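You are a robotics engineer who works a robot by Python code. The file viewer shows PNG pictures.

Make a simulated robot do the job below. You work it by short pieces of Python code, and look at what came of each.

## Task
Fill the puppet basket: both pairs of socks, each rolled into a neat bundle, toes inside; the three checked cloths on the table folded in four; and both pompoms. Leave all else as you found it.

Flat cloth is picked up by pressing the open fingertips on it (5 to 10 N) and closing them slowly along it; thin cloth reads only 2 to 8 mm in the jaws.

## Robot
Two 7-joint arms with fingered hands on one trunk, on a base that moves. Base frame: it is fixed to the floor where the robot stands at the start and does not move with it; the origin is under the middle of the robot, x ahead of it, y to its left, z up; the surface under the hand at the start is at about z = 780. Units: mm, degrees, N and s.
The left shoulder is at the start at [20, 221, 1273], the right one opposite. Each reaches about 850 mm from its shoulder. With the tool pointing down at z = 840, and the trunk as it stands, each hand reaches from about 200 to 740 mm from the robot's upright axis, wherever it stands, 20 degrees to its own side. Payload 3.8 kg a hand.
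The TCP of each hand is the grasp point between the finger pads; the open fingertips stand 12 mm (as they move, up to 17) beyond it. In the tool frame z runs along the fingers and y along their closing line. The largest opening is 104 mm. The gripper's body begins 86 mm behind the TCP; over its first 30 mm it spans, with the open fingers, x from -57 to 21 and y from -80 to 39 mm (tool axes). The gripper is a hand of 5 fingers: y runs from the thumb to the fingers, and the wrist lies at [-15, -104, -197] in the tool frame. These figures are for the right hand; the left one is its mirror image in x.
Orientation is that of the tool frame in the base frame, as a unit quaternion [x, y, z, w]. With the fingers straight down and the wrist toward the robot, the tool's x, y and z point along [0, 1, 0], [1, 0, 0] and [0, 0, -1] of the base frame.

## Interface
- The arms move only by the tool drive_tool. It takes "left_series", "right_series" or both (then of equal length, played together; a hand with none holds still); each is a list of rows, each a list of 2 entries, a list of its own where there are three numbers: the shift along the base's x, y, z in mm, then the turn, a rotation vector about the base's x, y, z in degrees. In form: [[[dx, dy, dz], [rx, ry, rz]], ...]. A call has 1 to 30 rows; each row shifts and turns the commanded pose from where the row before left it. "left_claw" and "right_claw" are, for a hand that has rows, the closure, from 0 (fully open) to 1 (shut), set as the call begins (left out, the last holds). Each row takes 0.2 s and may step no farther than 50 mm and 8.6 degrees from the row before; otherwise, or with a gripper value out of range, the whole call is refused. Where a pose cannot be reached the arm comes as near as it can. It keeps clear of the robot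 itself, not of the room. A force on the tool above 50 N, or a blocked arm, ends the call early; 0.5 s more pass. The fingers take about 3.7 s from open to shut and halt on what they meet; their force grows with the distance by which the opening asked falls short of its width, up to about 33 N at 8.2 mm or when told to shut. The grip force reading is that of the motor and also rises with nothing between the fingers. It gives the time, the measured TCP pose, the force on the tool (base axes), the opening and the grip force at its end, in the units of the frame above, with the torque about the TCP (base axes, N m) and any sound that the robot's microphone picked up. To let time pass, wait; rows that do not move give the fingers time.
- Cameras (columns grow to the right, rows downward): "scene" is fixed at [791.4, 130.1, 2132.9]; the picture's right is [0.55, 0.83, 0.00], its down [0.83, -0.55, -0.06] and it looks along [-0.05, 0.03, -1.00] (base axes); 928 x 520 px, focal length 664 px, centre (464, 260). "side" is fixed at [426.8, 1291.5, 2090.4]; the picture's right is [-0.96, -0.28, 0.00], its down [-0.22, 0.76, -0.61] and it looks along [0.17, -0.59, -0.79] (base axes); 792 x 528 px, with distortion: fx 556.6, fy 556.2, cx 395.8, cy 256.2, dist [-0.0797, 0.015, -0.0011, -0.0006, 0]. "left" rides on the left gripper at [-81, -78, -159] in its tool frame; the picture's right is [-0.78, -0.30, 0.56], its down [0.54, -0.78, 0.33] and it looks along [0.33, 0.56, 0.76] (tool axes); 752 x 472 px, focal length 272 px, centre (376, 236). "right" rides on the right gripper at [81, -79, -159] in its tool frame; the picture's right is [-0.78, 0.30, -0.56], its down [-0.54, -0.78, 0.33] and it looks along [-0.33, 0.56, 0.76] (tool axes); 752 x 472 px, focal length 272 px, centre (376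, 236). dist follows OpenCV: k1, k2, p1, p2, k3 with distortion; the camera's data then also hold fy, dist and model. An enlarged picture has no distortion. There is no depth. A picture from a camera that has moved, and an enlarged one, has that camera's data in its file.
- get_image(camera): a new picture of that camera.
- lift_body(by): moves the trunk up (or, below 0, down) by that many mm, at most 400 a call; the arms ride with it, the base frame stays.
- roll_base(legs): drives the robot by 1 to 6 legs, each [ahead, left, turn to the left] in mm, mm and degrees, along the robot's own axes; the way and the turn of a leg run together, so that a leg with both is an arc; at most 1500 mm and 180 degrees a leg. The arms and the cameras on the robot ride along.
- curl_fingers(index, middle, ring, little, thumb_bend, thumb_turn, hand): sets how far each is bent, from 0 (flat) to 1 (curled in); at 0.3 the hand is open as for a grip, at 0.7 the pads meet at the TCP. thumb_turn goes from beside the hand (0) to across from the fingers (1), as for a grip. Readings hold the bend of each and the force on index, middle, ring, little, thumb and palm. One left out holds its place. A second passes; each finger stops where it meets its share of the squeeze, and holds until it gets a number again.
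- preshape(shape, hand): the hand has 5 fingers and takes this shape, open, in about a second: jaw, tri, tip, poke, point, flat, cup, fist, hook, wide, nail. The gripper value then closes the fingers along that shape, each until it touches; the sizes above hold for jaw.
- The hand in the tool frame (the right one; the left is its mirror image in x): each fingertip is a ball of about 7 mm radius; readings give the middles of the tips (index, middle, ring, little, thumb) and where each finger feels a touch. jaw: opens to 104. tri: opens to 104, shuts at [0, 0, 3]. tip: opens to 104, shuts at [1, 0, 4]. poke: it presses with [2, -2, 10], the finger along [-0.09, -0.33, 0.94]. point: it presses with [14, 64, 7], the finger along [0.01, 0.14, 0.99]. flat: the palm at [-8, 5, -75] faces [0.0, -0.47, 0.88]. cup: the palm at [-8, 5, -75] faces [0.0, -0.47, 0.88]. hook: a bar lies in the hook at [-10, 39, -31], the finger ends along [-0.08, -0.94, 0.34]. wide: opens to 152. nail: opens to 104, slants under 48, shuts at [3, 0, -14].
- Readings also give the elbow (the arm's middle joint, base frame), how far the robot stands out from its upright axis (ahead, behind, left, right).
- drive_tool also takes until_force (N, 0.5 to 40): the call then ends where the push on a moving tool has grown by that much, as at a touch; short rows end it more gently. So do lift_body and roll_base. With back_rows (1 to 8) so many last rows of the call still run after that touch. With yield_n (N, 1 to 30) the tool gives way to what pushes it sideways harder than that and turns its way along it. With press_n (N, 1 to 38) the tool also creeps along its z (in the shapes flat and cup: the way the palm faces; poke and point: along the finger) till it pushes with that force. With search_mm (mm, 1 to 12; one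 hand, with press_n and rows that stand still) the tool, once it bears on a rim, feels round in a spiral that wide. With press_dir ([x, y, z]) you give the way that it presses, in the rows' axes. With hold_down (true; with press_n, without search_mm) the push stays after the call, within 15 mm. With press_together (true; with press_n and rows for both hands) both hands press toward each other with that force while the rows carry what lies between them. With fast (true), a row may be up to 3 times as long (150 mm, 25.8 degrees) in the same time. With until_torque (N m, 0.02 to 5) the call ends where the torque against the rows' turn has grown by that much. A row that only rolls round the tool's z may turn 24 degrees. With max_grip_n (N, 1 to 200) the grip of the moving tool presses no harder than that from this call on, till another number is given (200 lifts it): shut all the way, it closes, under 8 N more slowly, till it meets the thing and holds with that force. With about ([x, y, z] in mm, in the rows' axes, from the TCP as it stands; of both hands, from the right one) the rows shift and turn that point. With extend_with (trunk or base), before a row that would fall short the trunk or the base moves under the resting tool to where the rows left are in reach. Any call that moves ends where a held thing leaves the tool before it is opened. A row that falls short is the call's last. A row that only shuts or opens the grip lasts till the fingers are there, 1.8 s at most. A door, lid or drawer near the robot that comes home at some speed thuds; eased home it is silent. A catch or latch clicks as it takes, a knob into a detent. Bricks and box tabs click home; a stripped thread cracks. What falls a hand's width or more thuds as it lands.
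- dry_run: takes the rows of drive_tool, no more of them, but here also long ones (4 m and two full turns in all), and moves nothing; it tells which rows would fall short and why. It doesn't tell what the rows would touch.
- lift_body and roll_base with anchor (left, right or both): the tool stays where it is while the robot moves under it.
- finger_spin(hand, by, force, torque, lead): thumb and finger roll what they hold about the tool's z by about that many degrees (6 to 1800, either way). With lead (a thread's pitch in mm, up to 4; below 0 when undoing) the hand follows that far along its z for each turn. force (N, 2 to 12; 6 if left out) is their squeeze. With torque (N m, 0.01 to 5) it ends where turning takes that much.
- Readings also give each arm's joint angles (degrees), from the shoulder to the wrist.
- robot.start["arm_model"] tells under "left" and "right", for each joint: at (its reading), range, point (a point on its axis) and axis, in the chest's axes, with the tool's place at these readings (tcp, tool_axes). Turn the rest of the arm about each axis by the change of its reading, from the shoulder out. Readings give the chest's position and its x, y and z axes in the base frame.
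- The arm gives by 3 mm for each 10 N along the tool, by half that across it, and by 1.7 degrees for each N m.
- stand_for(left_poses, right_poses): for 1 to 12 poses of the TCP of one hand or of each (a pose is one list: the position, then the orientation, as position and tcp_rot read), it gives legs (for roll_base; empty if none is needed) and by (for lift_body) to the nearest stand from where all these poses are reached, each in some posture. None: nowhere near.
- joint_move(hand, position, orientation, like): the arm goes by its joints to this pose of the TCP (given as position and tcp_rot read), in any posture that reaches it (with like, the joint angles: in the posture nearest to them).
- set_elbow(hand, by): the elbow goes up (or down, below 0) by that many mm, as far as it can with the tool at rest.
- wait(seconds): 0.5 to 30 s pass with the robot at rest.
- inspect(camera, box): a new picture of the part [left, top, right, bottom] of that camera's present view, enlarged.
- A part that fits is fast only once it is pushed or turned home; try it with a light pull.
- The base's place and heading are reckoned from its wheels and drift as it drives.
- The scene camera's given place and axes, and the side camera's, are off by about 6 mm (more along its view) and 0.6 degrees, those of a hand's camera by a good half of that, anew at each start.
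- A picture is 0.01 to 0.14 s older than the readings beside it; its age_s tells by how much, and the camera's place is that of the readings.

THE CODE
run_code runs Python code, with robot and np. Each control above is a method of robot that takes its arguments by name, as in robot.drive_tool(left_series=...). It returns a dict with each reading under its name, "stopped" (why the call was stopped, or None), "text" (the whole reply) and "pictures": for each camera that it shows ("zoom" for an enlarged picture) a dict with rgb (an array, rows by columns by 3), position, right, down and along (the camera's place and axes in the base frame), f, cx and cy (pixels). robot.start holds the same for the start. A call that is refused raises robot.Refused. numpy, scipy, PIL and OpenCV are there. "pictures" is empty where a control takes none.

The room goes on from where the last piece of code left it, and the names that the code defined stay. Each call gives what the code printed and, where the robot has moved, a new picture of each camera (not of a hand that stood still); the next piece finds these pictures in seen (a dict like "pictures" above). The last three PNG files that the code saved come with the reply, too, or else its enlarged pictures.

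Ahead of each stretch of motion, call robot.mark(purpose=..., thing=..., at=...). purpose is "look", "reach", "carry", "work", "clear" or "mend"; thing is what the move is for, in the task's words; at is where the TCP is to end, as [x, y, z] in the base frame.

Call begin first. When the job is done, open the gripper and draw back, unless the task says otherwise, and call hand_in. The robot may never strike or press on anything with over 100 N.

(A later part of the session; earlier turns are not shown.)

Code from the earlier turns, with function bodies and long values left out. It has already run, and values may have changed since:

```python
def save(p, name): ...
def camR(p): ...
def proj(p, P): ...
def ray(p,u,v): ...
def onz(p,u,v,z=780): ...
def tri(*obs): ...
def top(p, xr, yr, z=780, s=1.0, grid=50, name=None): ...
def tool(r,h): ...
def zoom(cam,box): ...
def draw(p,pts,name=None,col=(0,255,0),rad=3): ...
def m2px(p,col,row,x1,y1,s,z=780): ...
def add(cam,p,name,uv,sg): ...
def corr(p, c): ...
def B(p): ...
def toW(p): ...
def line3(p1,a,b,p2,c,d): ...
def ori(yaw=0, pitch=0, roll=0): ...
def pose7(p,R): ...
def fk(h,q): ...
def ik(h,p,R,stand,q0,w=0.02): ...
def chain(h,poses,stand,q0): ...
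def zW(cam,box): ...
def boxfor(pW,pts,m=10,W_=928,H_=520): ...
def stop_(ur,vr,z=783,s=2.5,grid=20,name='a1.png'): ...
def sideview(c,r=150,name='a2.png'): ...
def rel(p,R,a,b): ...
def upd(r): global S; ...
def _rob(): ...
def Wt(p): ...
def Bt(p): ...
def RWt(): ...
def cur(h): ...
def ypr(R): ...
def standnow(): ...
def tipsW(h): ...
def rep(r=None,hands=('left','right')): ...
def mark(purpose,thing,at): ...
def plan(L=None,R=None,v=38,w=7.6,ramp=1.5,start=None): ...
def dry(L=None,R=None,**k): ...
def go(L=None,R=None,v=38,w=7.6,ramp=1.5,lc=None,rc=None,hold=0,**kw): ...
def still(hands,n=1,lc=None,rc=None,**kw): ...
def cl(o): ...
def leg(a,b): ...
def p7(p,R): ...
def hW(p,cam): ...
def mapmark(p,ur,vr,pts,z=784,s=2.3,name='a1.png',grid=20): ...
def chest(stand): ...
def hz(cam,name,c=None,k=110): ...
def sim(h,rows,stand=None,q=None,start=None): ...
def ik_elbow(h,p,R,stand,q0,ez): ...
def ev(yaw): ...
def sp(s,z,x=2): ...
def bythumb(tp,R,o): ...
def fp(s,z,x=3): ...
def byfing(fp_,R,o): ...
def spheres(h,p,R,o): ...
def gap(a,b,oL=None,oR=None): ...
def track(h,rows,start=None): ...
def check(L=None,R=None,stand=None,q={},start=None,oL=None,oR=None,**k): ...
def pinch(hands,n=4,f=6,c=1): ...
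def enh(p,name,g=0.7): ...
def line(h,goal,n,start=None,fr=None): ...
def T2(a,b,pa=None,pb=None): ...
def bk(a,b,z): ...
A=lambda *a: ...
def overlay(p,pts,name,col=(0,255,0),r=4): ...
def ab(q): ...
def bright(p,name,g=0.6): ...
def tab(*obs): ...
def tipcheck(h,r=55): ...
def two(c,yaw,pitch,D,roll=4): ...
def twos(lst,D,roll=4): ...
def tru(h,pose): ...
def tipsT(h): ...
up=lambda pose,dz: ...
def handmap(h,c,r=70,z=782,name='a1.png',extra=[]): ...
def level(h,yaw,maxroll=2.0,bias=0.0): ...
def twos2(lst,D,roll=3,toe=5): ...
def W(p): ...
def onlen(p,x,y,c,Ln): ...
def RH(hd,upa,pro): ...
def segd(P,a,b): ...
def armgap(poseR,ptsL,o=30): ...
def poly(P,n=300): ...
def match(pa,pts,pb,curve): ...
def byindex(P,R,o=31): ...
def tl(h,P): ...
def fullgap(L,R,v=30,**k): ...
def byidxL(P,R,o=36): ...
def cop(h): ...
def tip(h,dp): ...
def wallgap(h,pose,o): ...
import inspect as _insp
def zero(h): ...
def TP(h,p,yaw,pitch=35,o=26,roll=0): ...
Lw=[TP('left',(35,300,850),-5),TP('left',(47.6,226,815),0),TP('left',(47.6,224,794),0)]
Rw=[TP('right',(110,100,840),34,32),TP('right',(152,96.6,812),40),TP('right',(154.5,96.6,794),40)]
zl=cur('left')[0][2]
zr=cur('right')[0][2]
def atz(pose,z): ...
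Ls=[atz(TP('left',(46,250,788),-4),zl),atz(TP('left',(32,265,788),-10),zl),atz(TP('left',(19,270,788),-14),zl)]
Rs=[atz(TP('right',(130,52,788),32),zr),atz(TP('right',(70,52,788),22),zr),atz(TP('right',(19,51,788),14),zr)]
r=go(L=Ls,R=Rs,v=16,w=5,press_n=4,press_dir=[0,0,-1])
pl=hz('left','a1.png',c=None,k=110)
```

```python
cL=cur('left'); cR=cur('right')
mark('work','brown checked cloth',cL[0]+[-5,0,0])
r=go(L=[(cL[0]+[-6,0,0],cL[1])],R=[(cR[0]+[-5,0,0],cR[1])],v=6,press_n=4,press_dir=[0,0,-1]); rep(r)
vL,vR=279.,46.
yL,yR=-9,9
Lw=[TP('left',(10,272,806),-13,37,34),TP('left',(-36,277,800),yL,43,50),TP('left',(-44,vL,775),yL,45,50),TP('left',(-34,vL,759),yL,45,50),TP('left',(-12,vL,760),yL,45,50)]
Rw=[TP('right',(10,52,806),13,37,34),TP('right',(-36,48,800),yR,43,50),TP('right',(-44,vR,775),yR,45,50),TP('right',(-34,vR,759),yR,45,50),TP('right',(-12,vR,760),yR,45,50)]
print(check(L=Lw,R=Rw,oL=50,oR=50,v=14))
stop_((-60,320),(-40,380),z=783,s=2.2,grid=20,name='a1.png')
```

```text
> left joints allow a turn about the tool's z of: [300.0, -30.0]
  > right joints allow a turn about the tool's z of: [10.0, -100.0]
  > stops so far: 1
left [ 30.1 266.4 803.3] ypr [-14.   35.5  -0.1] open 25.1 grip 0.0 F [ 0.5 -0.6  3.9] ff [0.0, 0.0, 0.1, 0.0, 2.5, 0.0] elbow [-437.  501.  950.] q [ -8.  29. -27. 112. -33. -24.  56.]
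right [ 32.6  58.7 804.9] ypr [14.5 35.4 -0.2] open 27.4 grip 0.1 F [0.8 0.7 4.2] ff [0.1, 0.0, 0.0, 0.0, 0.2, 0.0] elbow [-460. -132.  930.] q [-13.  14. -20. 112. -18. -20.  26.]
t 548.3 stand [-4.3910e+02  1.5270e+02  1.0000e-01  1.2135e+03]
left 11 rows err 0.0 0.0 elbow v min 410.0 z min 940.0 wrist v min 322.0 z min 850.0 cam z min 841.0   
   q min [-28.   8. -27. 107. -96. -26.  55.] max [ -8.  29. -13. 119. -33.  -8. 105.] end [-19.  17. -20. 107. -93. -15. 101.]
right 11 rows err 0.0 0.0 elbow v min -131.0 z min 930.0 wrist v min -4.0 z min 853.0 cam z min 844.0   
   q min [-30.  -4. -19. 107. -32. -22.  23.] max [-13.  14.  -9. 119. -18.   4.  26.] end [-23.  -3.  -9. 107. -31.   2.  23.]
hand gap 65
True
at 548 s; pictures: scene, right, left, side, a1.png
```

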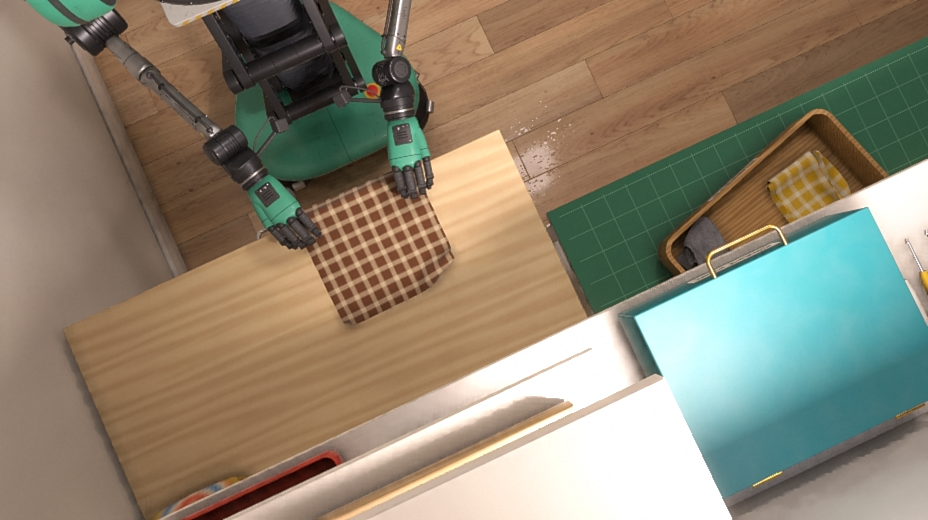

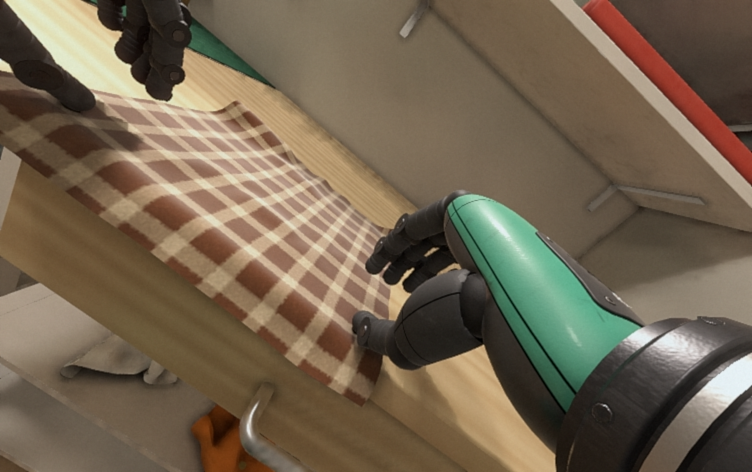

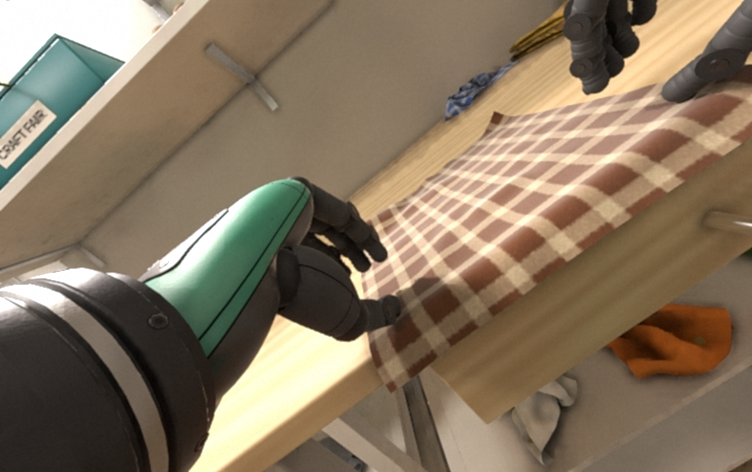

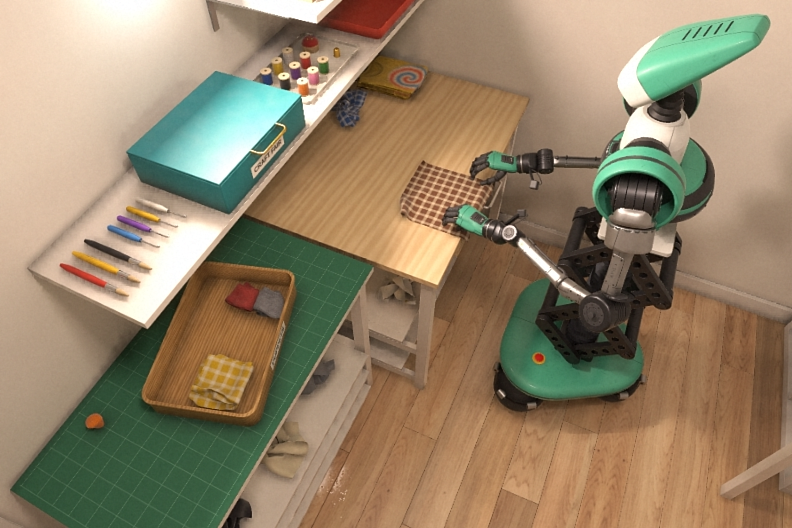

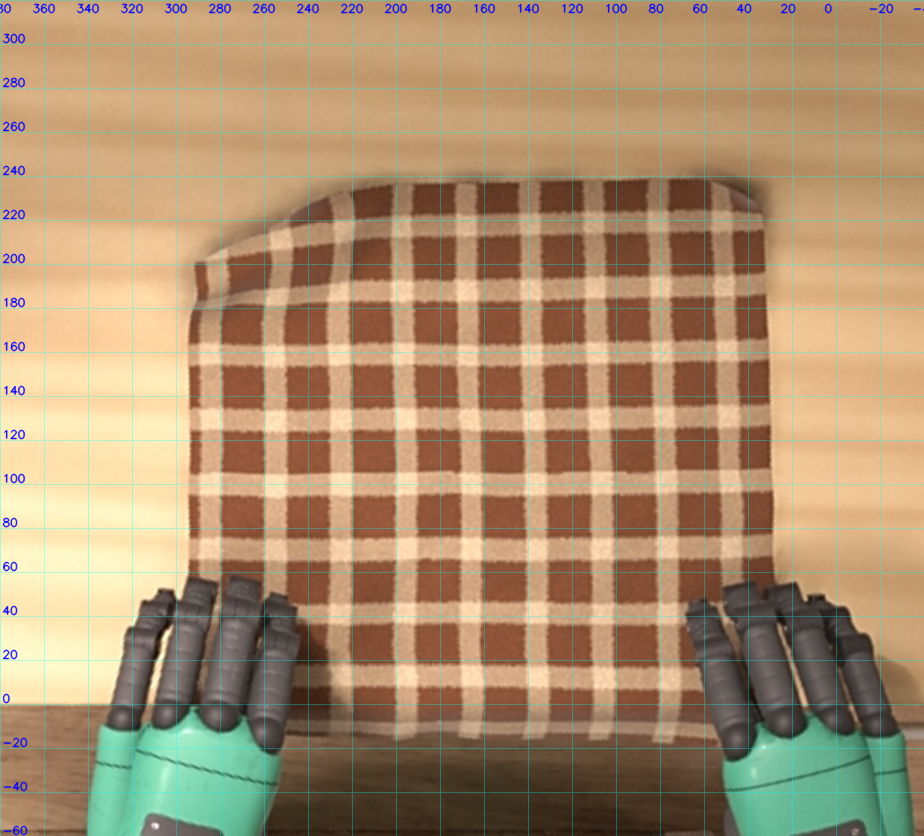

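```python
def rayof(p,x,y):
    d=np.array(p['along'])+(x-p['cx'])/p['f']*np.array(p['right'])+(y-p['cy'])/p['f']*np.array(p['down'])
    return np.array(p['position']),d/np.linalg.norm(d)
pl=hz('left','a1.png',c=(400,350),k=70); pr=hz('right','a2.png',c=(360,365),k=70)
ps=zW('side',None) if False else None
sideview((-15,280,770),60,name='a3.png')
print(pl['position'],pr['position'])
```

```text
[-146.02638833  227.28504075  885.82115877] [-134.84871718   97.15398417  887.25759873]
at 548 s; pictures: a1.png, a2.png, a3.png
```

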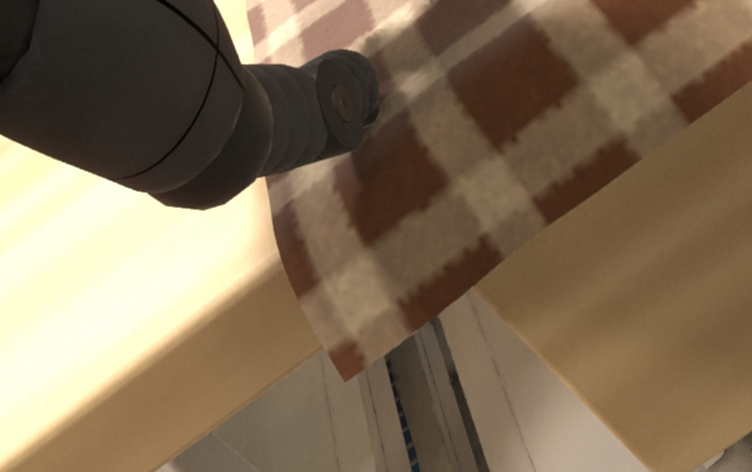

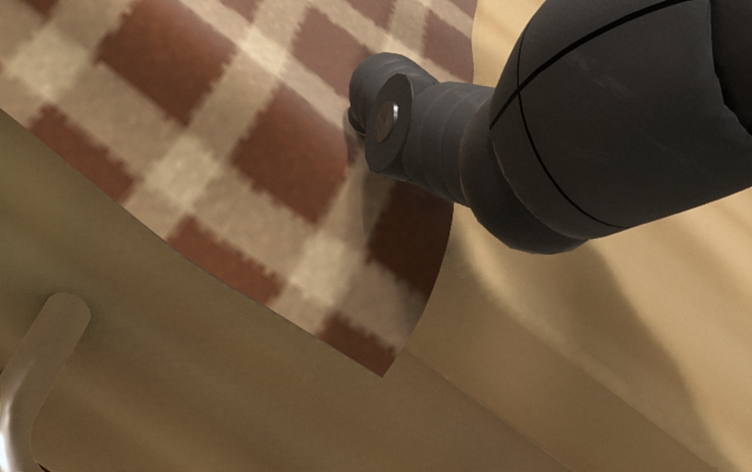

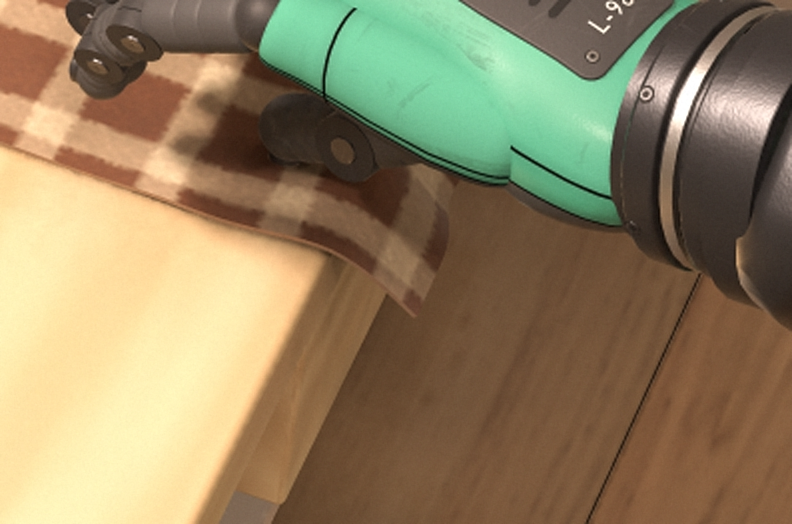

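```python
def onv(p,x,y,v):
    o,d=rayof(p,x,y); return o+d*(v-o[1])/d[1]
def onu(p,x,y,u):
    o,d=rayof(p,x,y); return o+d*(u-o[0])/d[0]
print('K2',onv(pl,344,381,294), 'edge pt',onv(pl,280,255,294), onz(pl,280,255,780),'bottom of top',onu(pl,322,348,-1))
print('K3',onv(pr,383,377,28),'edge',onv(pr,445,250,28),onz(pr,445,250,780), 'handle foot',onu(pr,68,305,5))
for u in (-25,-20,-15,-10): print(u,onu(pl,344,381,u).round(),onu(pl,500,262,u).round(),onu(pr,383,377,u).round(),onu(pr,270,308,u).round())
```

```text
K2 [-25.63957854 294.         767.7201566 ] edge pt [ -7.93512085 294.         782.77728076] [ -4.21322851 295.79812888 780.        ] bottom of top [ -1.         305.59920649 753.64504631]
K3 [-21.48973411  28.         769.27741368] edge [ -3.71087397  28.         782.36175827] [-7.58269896e-01  2.64429793e+01  7.80000000e+02] handle foot [  5.          69.4427859  707.31809675]
-25 [-25. 294. 767.] [-25. 260. 769.] [-25.  30. 773.] [-25.  51. 771.]
-20 [-20. 297. 762.] [-20. 261. 764.] [-20.  27. 768.] [-20.  49. 765.]
-15 [-15. 300. 757.] [-15. 262. 759.] [-15.  24. 763.] [-15.  47. 760.]
-10 [-10. 303. 752.] [-10. 264. 754.] [-10.  21. 757.] [-10.  45. 755.]
at 548 s; pictures: none, as the robot has not moved
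```

```python
vL,vR=278.,44.
Lw=[TP('left',(8,272,808),-13,37,34),TP('left',(-38,277,803),yL,43,48),TP('left',(-50,vL,775),yL,45,50),TP('left',(-40,vL,754),yL,45,50),TP('left',(-15,vL,755),yL,45,50)]
Rw=[TP('right',(8,52,808),13,37,34),TP('right',(-36,47,803),yR,43,48),TP('right',(-47,vR,775),yR,45,50),TP('right',(-37,vR,754),yR,45,50),TP('right',(-12,vR,755),yR,45,50)]
print(Lw[-1][0],Rw[-1][0])
mark('reach','brown checked cloth',Lw[-1][0])
r=go(L=Lw,R=Rw,v=15,lc=cl(50),rc=cl(50)); rep(r)
print(tipsW('left').round(),tipsT('right').round())
pl=hz('left','a1.png',k=120); pr=hz('right','a2.png',k=120)
sideview((-15,200,770),150,name='a3.png')
```

```text
[  5.60283314 274.7368318  780.10229073] [ 11.78196982  49.79162423 783.63782464]
  > left joints allow a turn about the tool's z of: [300.0, -40.0]
  > right joints allow a turn about the tool's z of: [0.0, -120.0]
  > stops so far: 1
left [  4.2 274.2 777.4] ypr [-9.  44.6 -0. ] open 49.8 grip 0.0 F [-1.  -1.6 -1.9] ff [0.0, 0.0, 0.0, 0.0, 0.1, 0.0] elbow [-494.  444.  941.] q [-20.  16. -20. 106. -96. -15. 105.]
right [ 11.6  49.3 781.4] ypr [ 8.7 44.6  0.4] open 50.2 grip 0.0 F [-0.1  0.3 -0.3] ff [0.0, 0.0, 0.0, 0.0, 0.0, 0.0] elbow [-509.  -48.  938.] q [-23.  -4.  -9. 106. -24.   2.  17.]
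t 551.5 stand [-4.3910e+02  1.5270e+02  1.0000e-01  1.2136e+03]
[[ 30. 265. 797.]
 [ 32. 281. 797.]
 [ 31. 298. 801.]
 [ 26. 314. 810.]
 [-17. 278. 752.]] [[ 33.  57. 797.]
 [ 36.  40. 797.]
 [ 35.  24. 801.]
 [ 31.   6. 810.]
 [-12.  44. 752.]]
at 552 s; pictures: scene, right, left, side, a1.png, a2.png, a3.png
```

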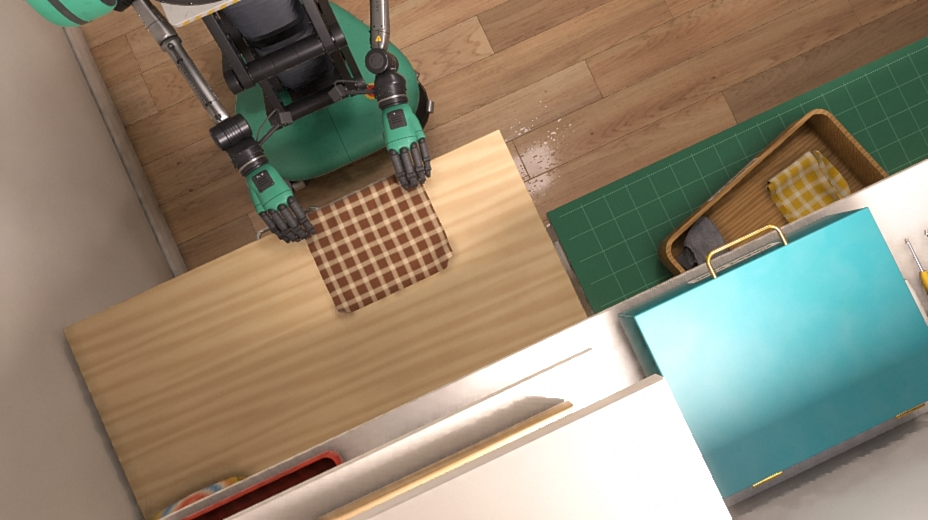

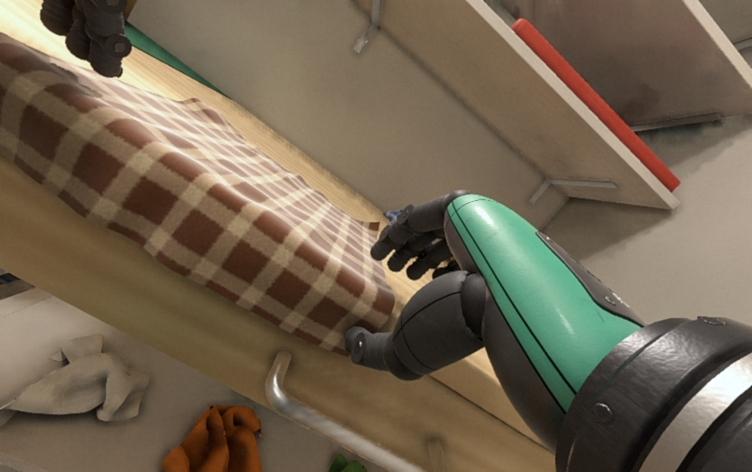

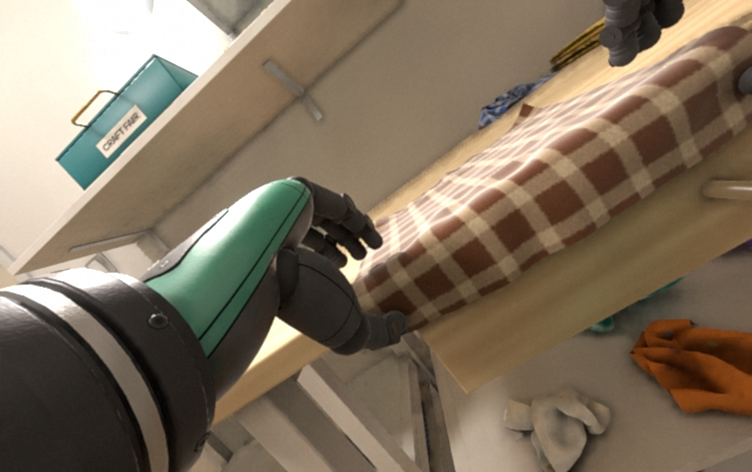

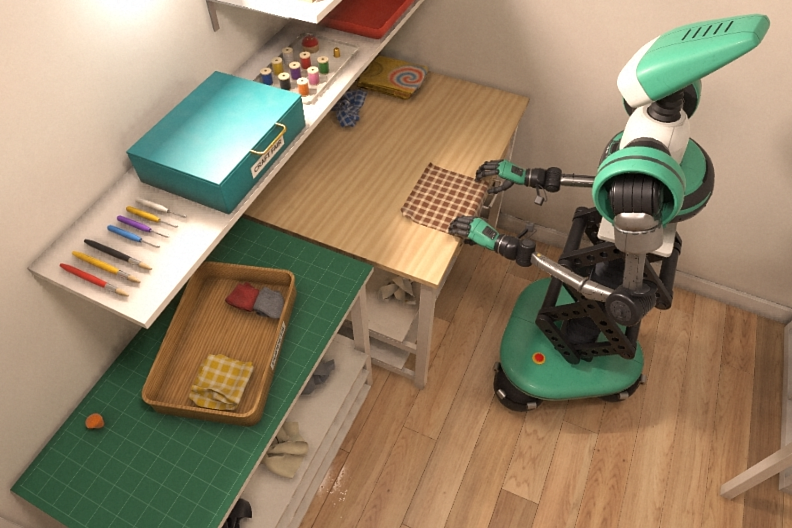

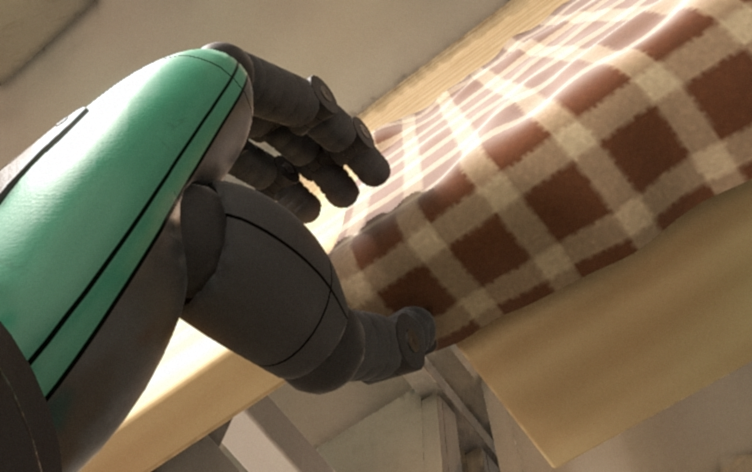

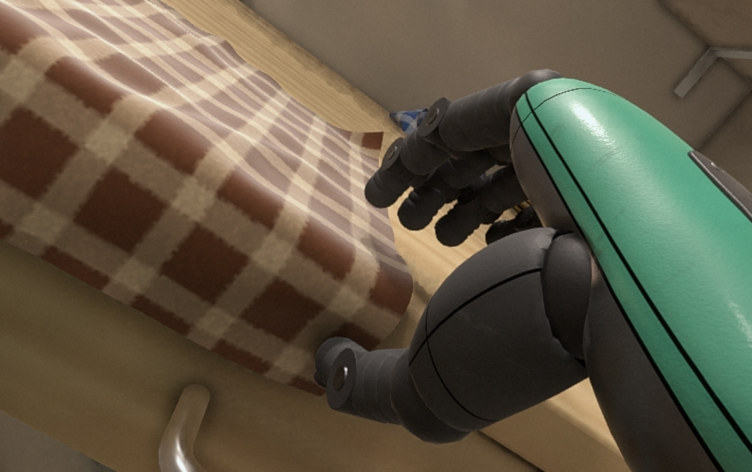

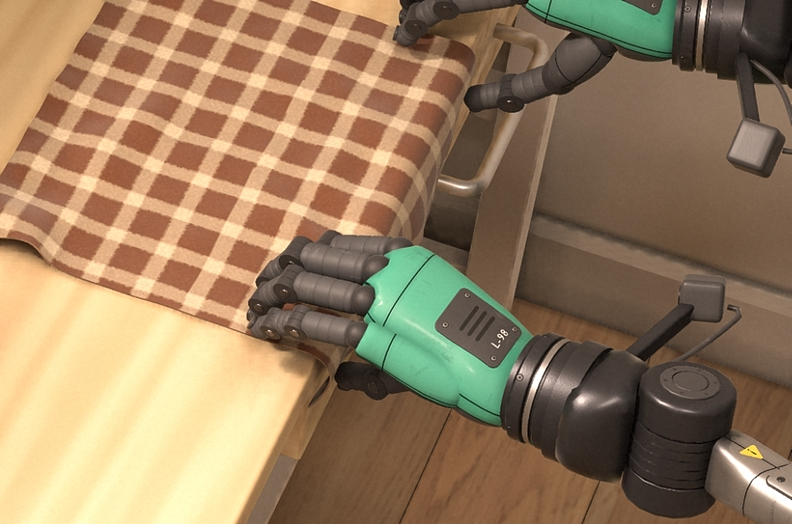

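```python
stop_((-60,320),(-40,380),z=783,s=2.2,grid=20,name='a1.png')
sideview((-10,290,760),55,name='a2.png')
for u in (-15,-10,-5): print(u,onu(pl,470,342,u).round(),onu(pl,700,215,u).round(),onu(pr,320,396,u).round(),onu(pr,100,288,u).round())
```

```text
-15 [-15. 266. 737.] [-15. 181. 733.] [-15.  41. 742.] [-15. 115. 735.]
-10 [-10. 267. 734.] [-10. 180. 730.] [-10.  39. 739.] [-10. 116. 731.]
-5 [ -5. 268. 731.] [ -5. 179. 727.] [ -5.  37. 736.] [ -5. 116. 728.]
at 552 s; pictures: a1.png, a2.png
```

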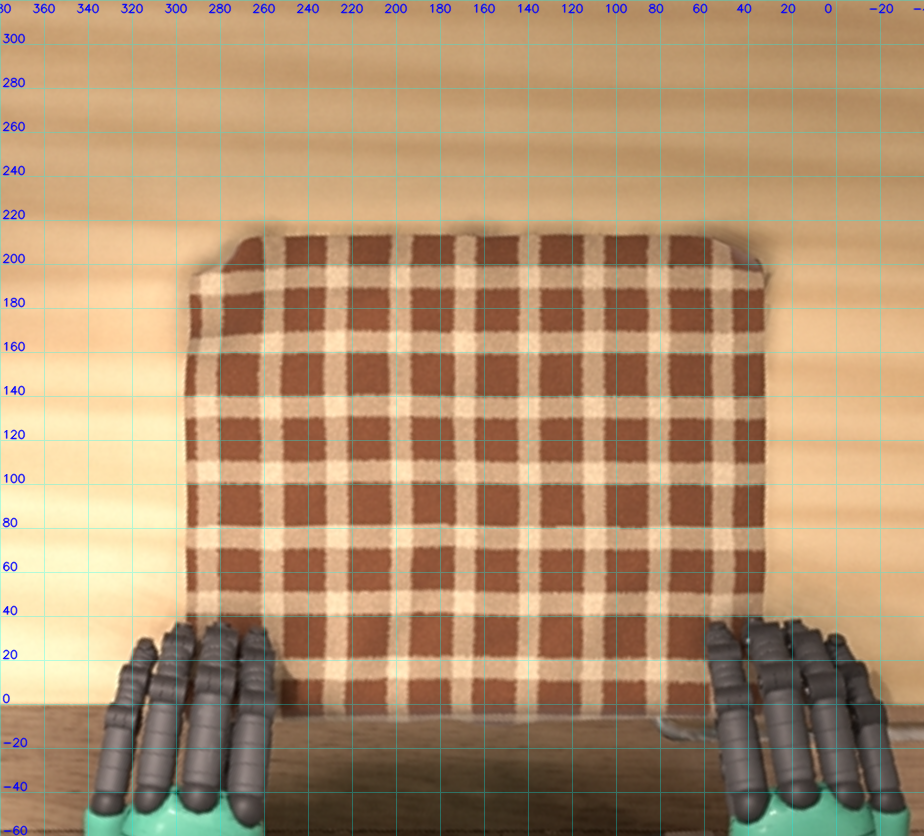

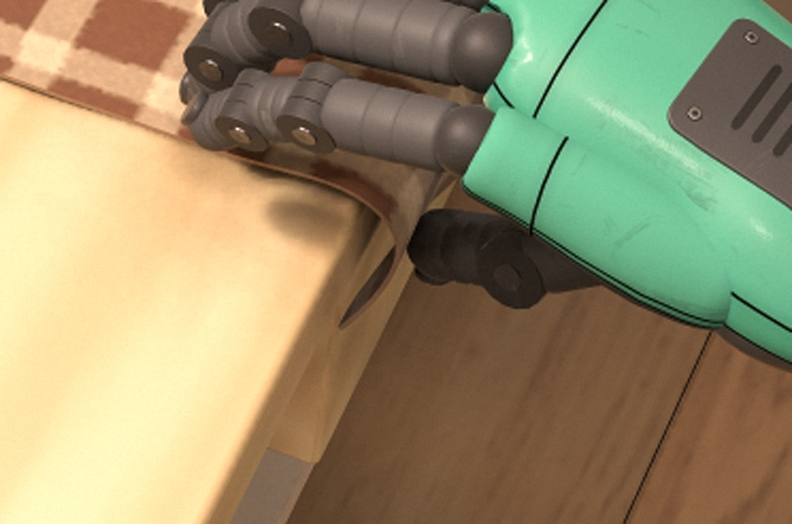

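```python
cL=cur('left'); cR=cur('right')
gL=(cL[0]+[-23,-1,-6],cL[1]); gR=(cR[0]+[-25,3,-6],cR[1])
mark('mend','brown checked cloth',gL[0])
r=go(L=[gL],R=[gR],v=12,lc=cl(60),rc=cl(60)); rep(r)
zero('left'); zero('right')
r=still(['left','right'],4,press_n=3,press_dir=[0,0,-1]); rep(r)
print(tipsW('left').round(),tipsT('right').round())
```

```text
> left joints allow a turn about the tool's z of: [300.0, -40.0]
  > right joints allow a turn about the tool's z of: [0.0, -130.0]
  > stops so far: 1
left [-18.5 273.6 771. ] ypr [-9.  44.6 -0. ] open 58.9 grip 0.2 F [-1.  -1.7 -1.7] ff [0.1, 0.0, 0.0, 0.1, 0.1, 0.0] elbow [-504.  460.  950.] q [ -22.   20.  -22.  108. -101.  -19.  111.]
right [-12.8  52.6 775.3] ypr [ 8.7 44.7  0.5] open 58.5 grip 0.0 F [-0.3  0.3 -0.7] ff [0.1, 0.0, 0.1, 0.1, 0.1, 0.0] elbow [-529.  -46.  947.] q [-27.  -4. -10. 107. -14.   5.   5.]
t 552.9 stand [-4.3910e+02  1.5270e+02  1.0000e-01  1.2139e+03]
  > left joints allow a turn about the tool's z of: [300.0, -40.0]
  > right joints allow a turn about the tool's z of: [0.0, -130.0]
  > stops so far: 1
left [-18.3 273.6 763.8] ypr [-9.  44.6 -0. ] open 58.9 grip 0.1 F [-1.2 -1.5 -0.7] ff [0.1, 0.0, 0.0, 0.0, 0.1, 0.1] elbow [-498.  464.  949.] q [ -21.   21.  -24.  106. -102.  -20.  114.]
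right [-12.6  52.3 769.9] ypr [ 8.7 44.7  0.5] open 58.5 grip 0.1 F [-0.6  0.1 -0.3] ff [0.1, 0.0, 0.0, 0.0, 0.1, 0.0] elbow [-527.  -46.  947.] q [-27.  -4. -10. 106. -14.   6.   5.]
t 554.1 stand [-4.3910e+02  1.5270e+02  1.0000e-01  1.2139e+03]
[[ 10. 263. 787.]
 [ 12. 279. 787.]
 [ 12. 297. 790.]
 [  8. 313. 801.]
 [-43. 278. 735.]] [[ 12.  61. 790.]
 [ 14.  43. 790.]
 [ 15.  27. 793.]
 [ 10.  11. 803.]
 [-40.  46. 738.]]
at 554 s; pictures: scene, right, left, side
```

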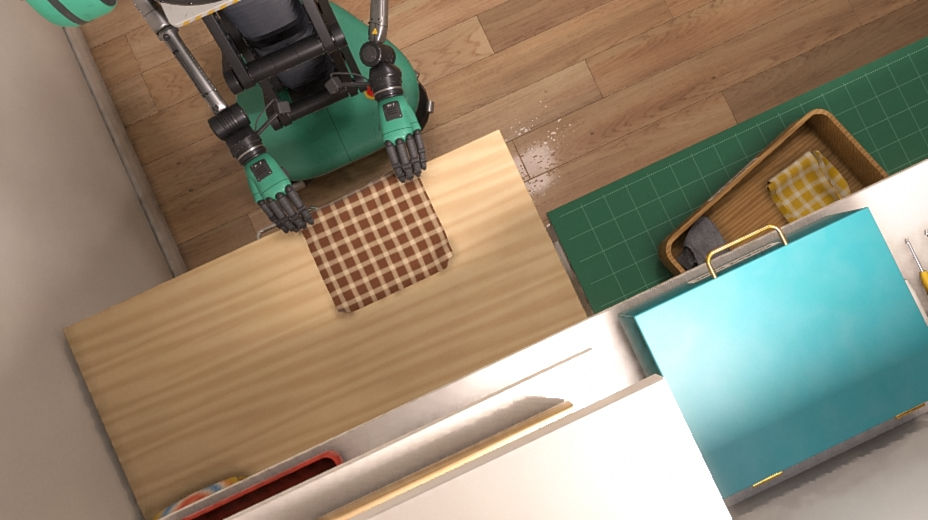

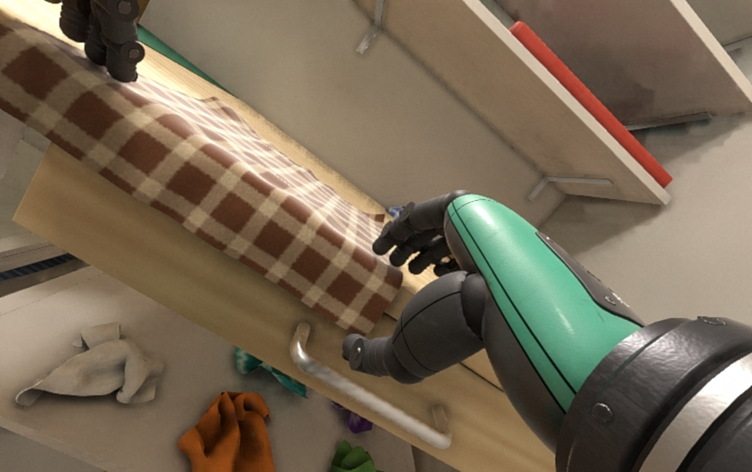

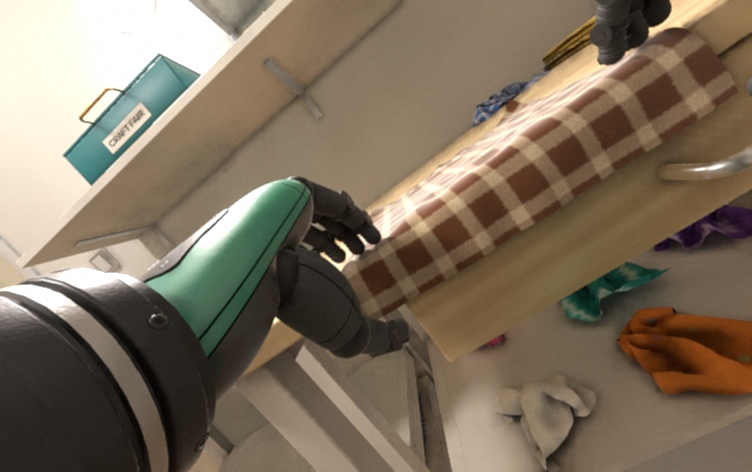

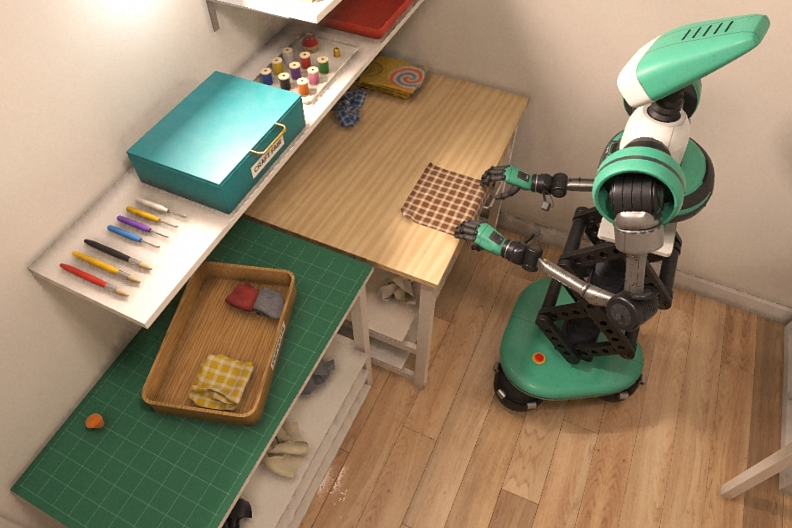

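```python
r=still(['left','right'],2,press_n=3.5,press_dir=[0,0,-1]); rep(r)
cL=cur('left'); cR=cur('right')
mark('mend','brown checked cloth',cL[0]+[29,0,0])
r=go(L=[(cL[0]+[29,0,0],cL[1])],R=[(cR[0]+[28,0,0],cR[1])],v=6,press_n=3.5,press_dir=[0,0,-1]); rep(r)
print(tipsW('left').round(),tipsT('right').round())
stop_((-60,320),(-40,380),z=783,s=2.2,grid=20,name='a1.png')
sideview((-10,290,760),55,name='a2.png')
```

```text
> left joints allow a turn about the tool's z of: [300.0, -40.0]
  > right joints allow a turn about the tool's z of: [0.0, -130.0]
  > stops so far: 1
left [-19.5 273.9 761.9] ypr [-8.8 45.  -0.1] open 60.4 grip 0.1 F [-1.3 -1.3  2.8] ff [0.1, 0.0, 0.0, 0.0, 0.0, 0.0] elbow [-497.  467.  950.] q [ -21.   22.  -25.  105. -104.  -22.  116.]
right [-13.5  52.5 766.7] ypr [ 8.7 44.7  0.5] open 58.5 grip 0.0 F [-0.3  0.3 -0.4] ff [0.1, 0.0, 0.1, 0.0, 0.0, 0.0] elbow [-527.  -45.  946.] q [-26.  -4.  -9. 105. -14.   7.   5.]
t 556.5 stand [-4.3910e+02  1.5270e+02  1.0000e-01  1.2139e+03]
  > left joints allow a turn about the tool's z of: [300.0, -40.0]
  > right joints allow a turn about the tool's z of: [0.0, -120.0]
  > stops so far: 1
left [  9.7 273.9 763.3] ypr [-8.9 45.4 -0. ] open 60.0 grip 0.1 F [-2.2 -1.1  4.1] ff [0.1, 0.0, 0.0, 0.1, 0.0, 0.0] elbow [-476.  458.  940.] q [ -16.   20.  -24.  102. -101.  -19.  113.]
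right [ 14.7  52.9 763.8] ypr [ 8.7 45.3  0.4] open 60.4 grip 0.1 F [-1.4 -0.   3.9] ff [0.1, 0.1, 0.0, 0.1, 0.0, 0.0] elbow [-501.  -45.  936.] q [-21.  -4.  -9. 101. -13.   6.   5.]
t 558.5 stand [-4.3910e+02  1.5270e+02  1.0000e-01  1.2139e+03]
[[ 37. 262. 786.]
 [ 40. 281. 787.]
 [ 40. 297. 790.]
 [ 35. 313. 801.]
 [-15. 278. 734.]] [[ 40.  60. 784.]
 [ 42.  44. 784.]
 [ 42.  27. 787.]
 [ 37.  11. 797.]
 [-12.  47. 731.]]
at 559 s; pictures: scene, right, left, side, a1.png, a2.png
```

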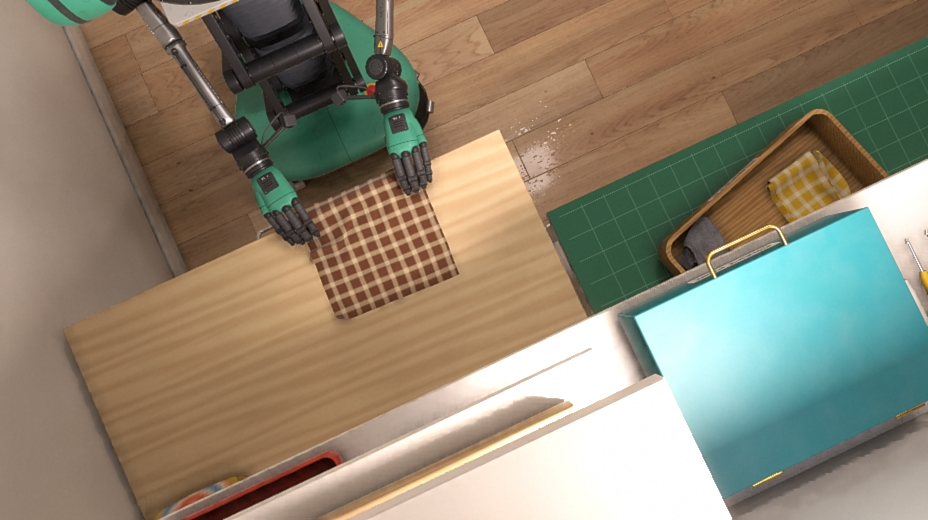

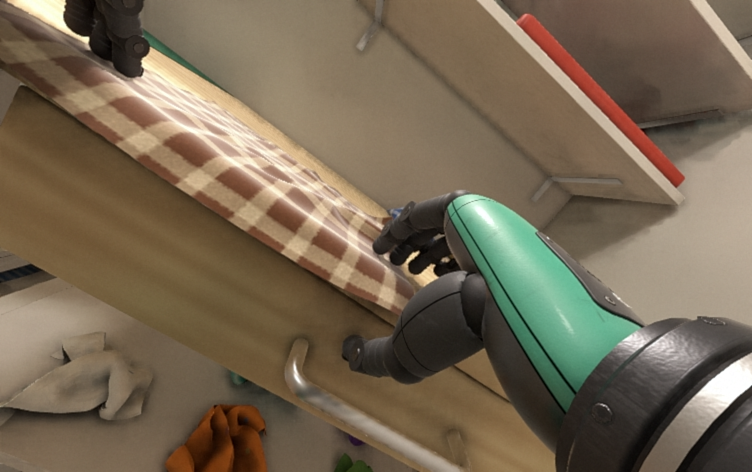

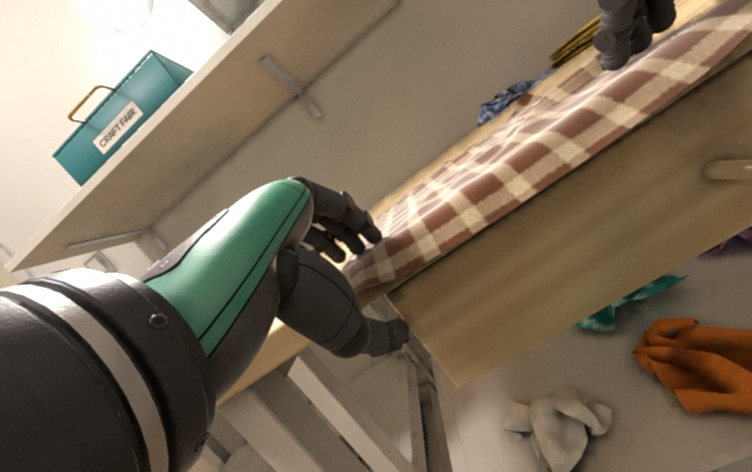

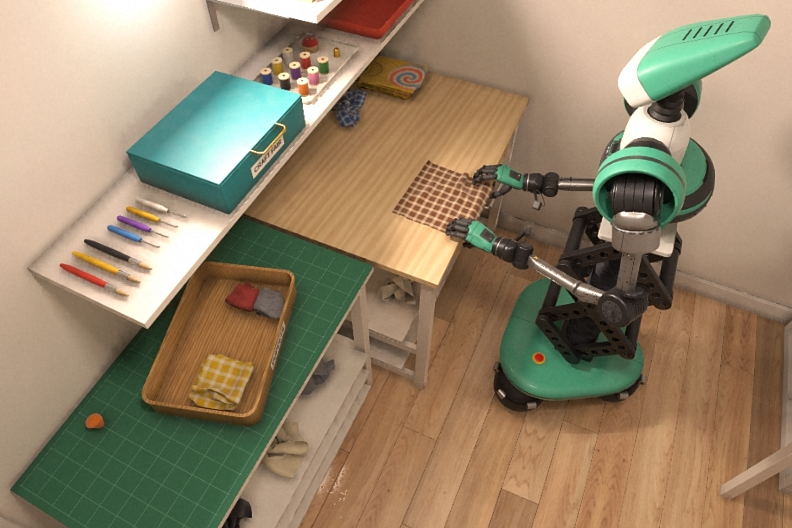

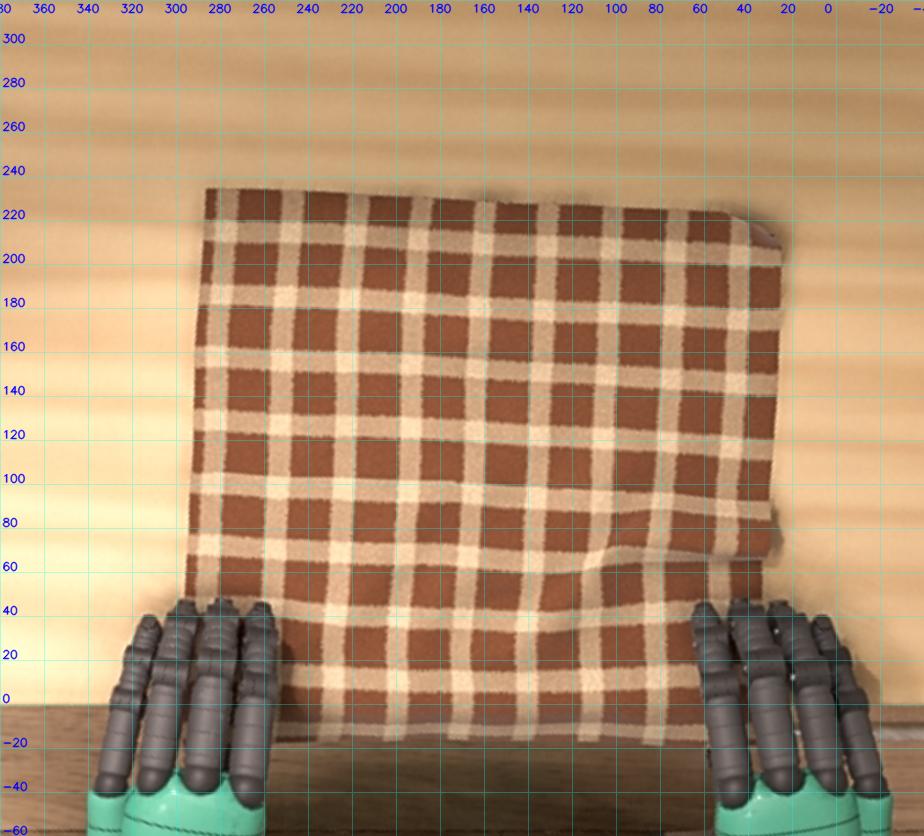

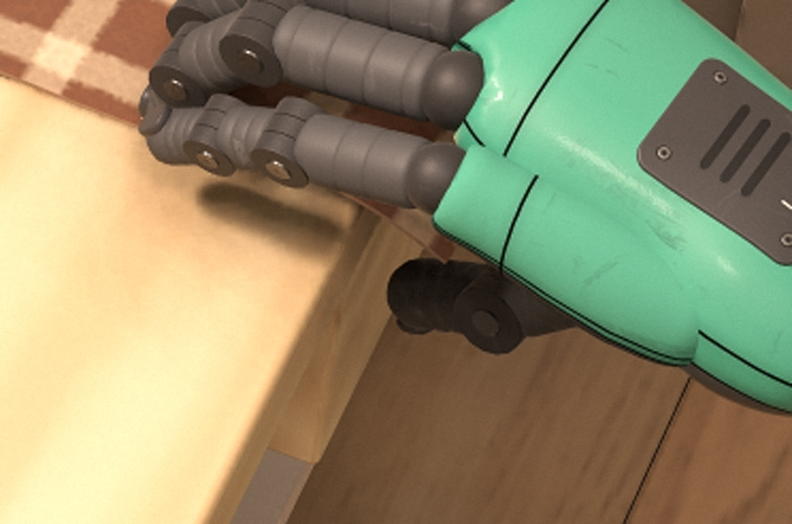

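```python
cL=cur('left'); cR=cur('right')
mark('reach','brown checked cloth',[-8,279,789])
r=go(L=[(cL[0]+[0,1,18],cL[1])],R=[(cR[0]+[0,1,18],cR[1])],v=14); rep(r)
print(tipsW('left')[4].round(),tipsT('right')[4].round())
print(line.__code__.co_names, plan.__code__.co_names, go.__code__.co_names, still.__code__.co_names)
```

```text
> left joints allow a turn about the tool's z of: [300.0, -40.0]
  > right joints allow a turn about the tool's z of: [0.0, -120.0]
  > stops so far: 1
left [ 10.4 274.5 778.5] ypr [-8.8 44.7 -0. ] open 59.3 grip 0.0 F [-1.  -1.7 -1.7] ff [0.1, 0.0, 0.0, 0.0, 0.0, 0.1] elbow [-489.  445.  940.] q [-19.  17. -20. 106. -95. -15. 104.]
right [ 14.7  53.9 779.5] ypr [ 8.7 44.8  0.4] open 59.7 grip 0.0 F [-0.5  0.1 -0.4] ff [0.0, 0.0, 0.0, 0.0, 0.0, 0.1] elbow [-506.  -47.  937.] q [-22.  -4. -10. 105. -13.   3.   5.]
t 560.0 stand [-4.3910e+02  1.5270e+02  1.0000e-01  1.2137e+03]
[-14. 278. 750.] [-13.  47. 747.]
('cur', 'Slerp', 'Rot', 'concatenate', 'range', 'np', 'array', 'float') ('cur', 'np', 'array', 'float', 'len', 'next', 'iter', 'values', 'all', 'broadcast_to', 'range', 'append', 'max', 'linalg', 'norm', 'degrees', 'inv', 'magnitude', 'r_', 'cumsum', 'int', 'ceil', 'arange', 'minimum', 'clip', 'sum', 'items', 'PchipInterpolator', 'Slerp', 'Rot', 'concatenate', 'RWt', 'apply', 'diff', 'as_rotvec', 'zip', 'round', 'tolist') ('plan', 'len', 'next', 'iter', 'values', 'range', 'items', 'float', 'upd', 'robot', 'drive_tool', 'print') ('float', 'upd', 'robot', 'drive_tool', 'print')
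at 560 s; pictures: scene, right, left, side
```

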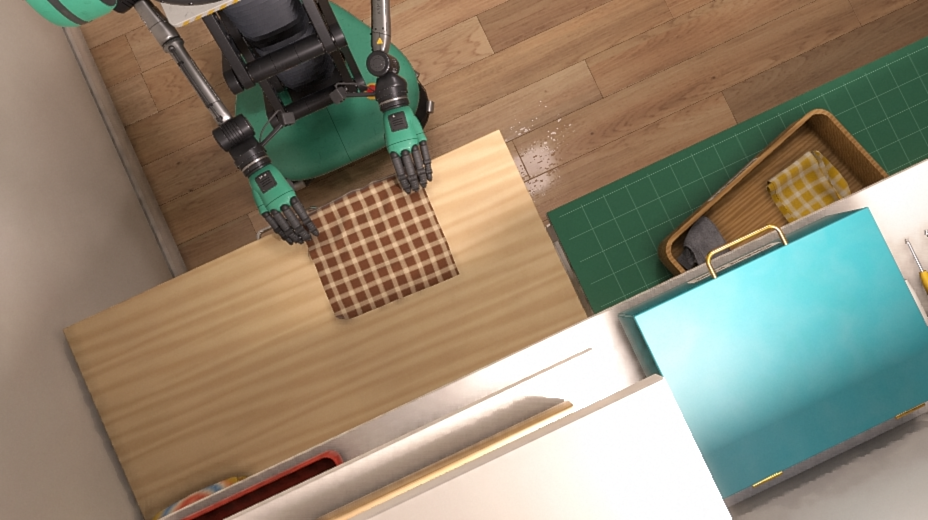

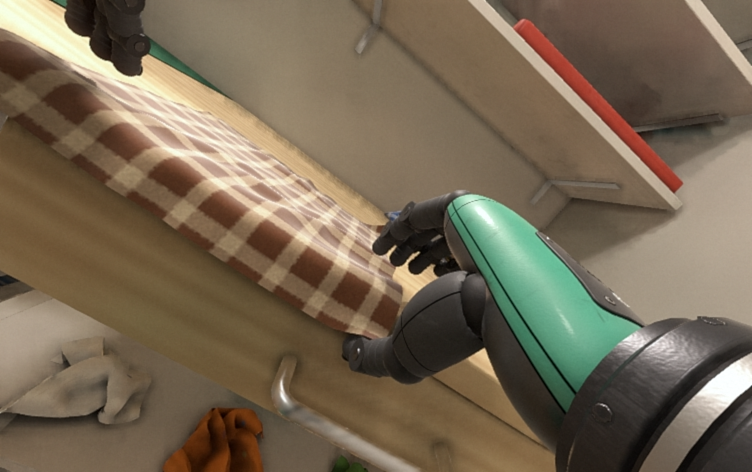

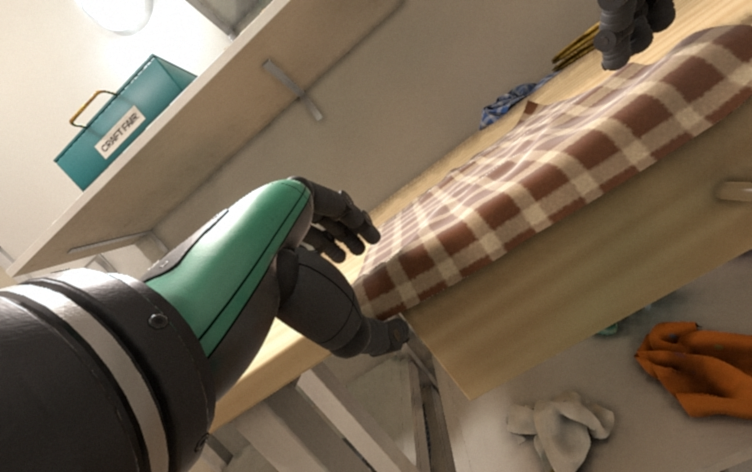

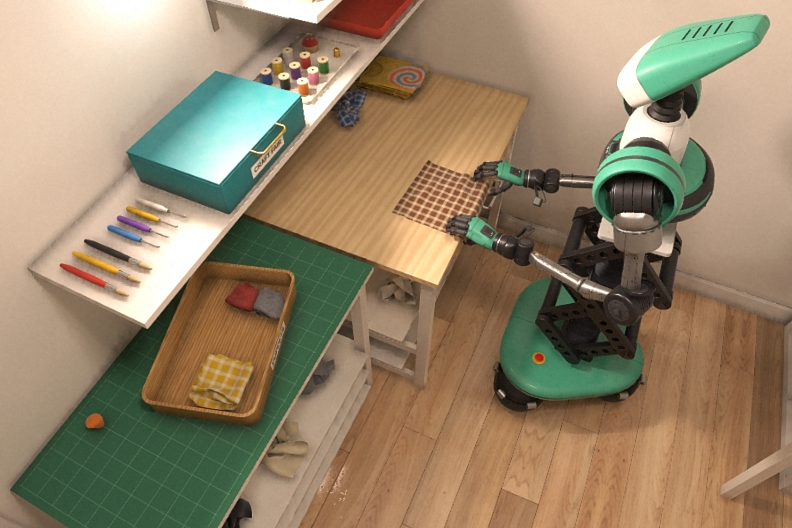

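```python
pl=hz('left','a1.png',c=(385,310),k=60); pr=hz('right','a2.png',c=(365,330),k=60)
sideview((-10,290,760),45,name='a3.png')
```

```text
at 560 s; pictures: a1.png, a2.png, a3.png
```

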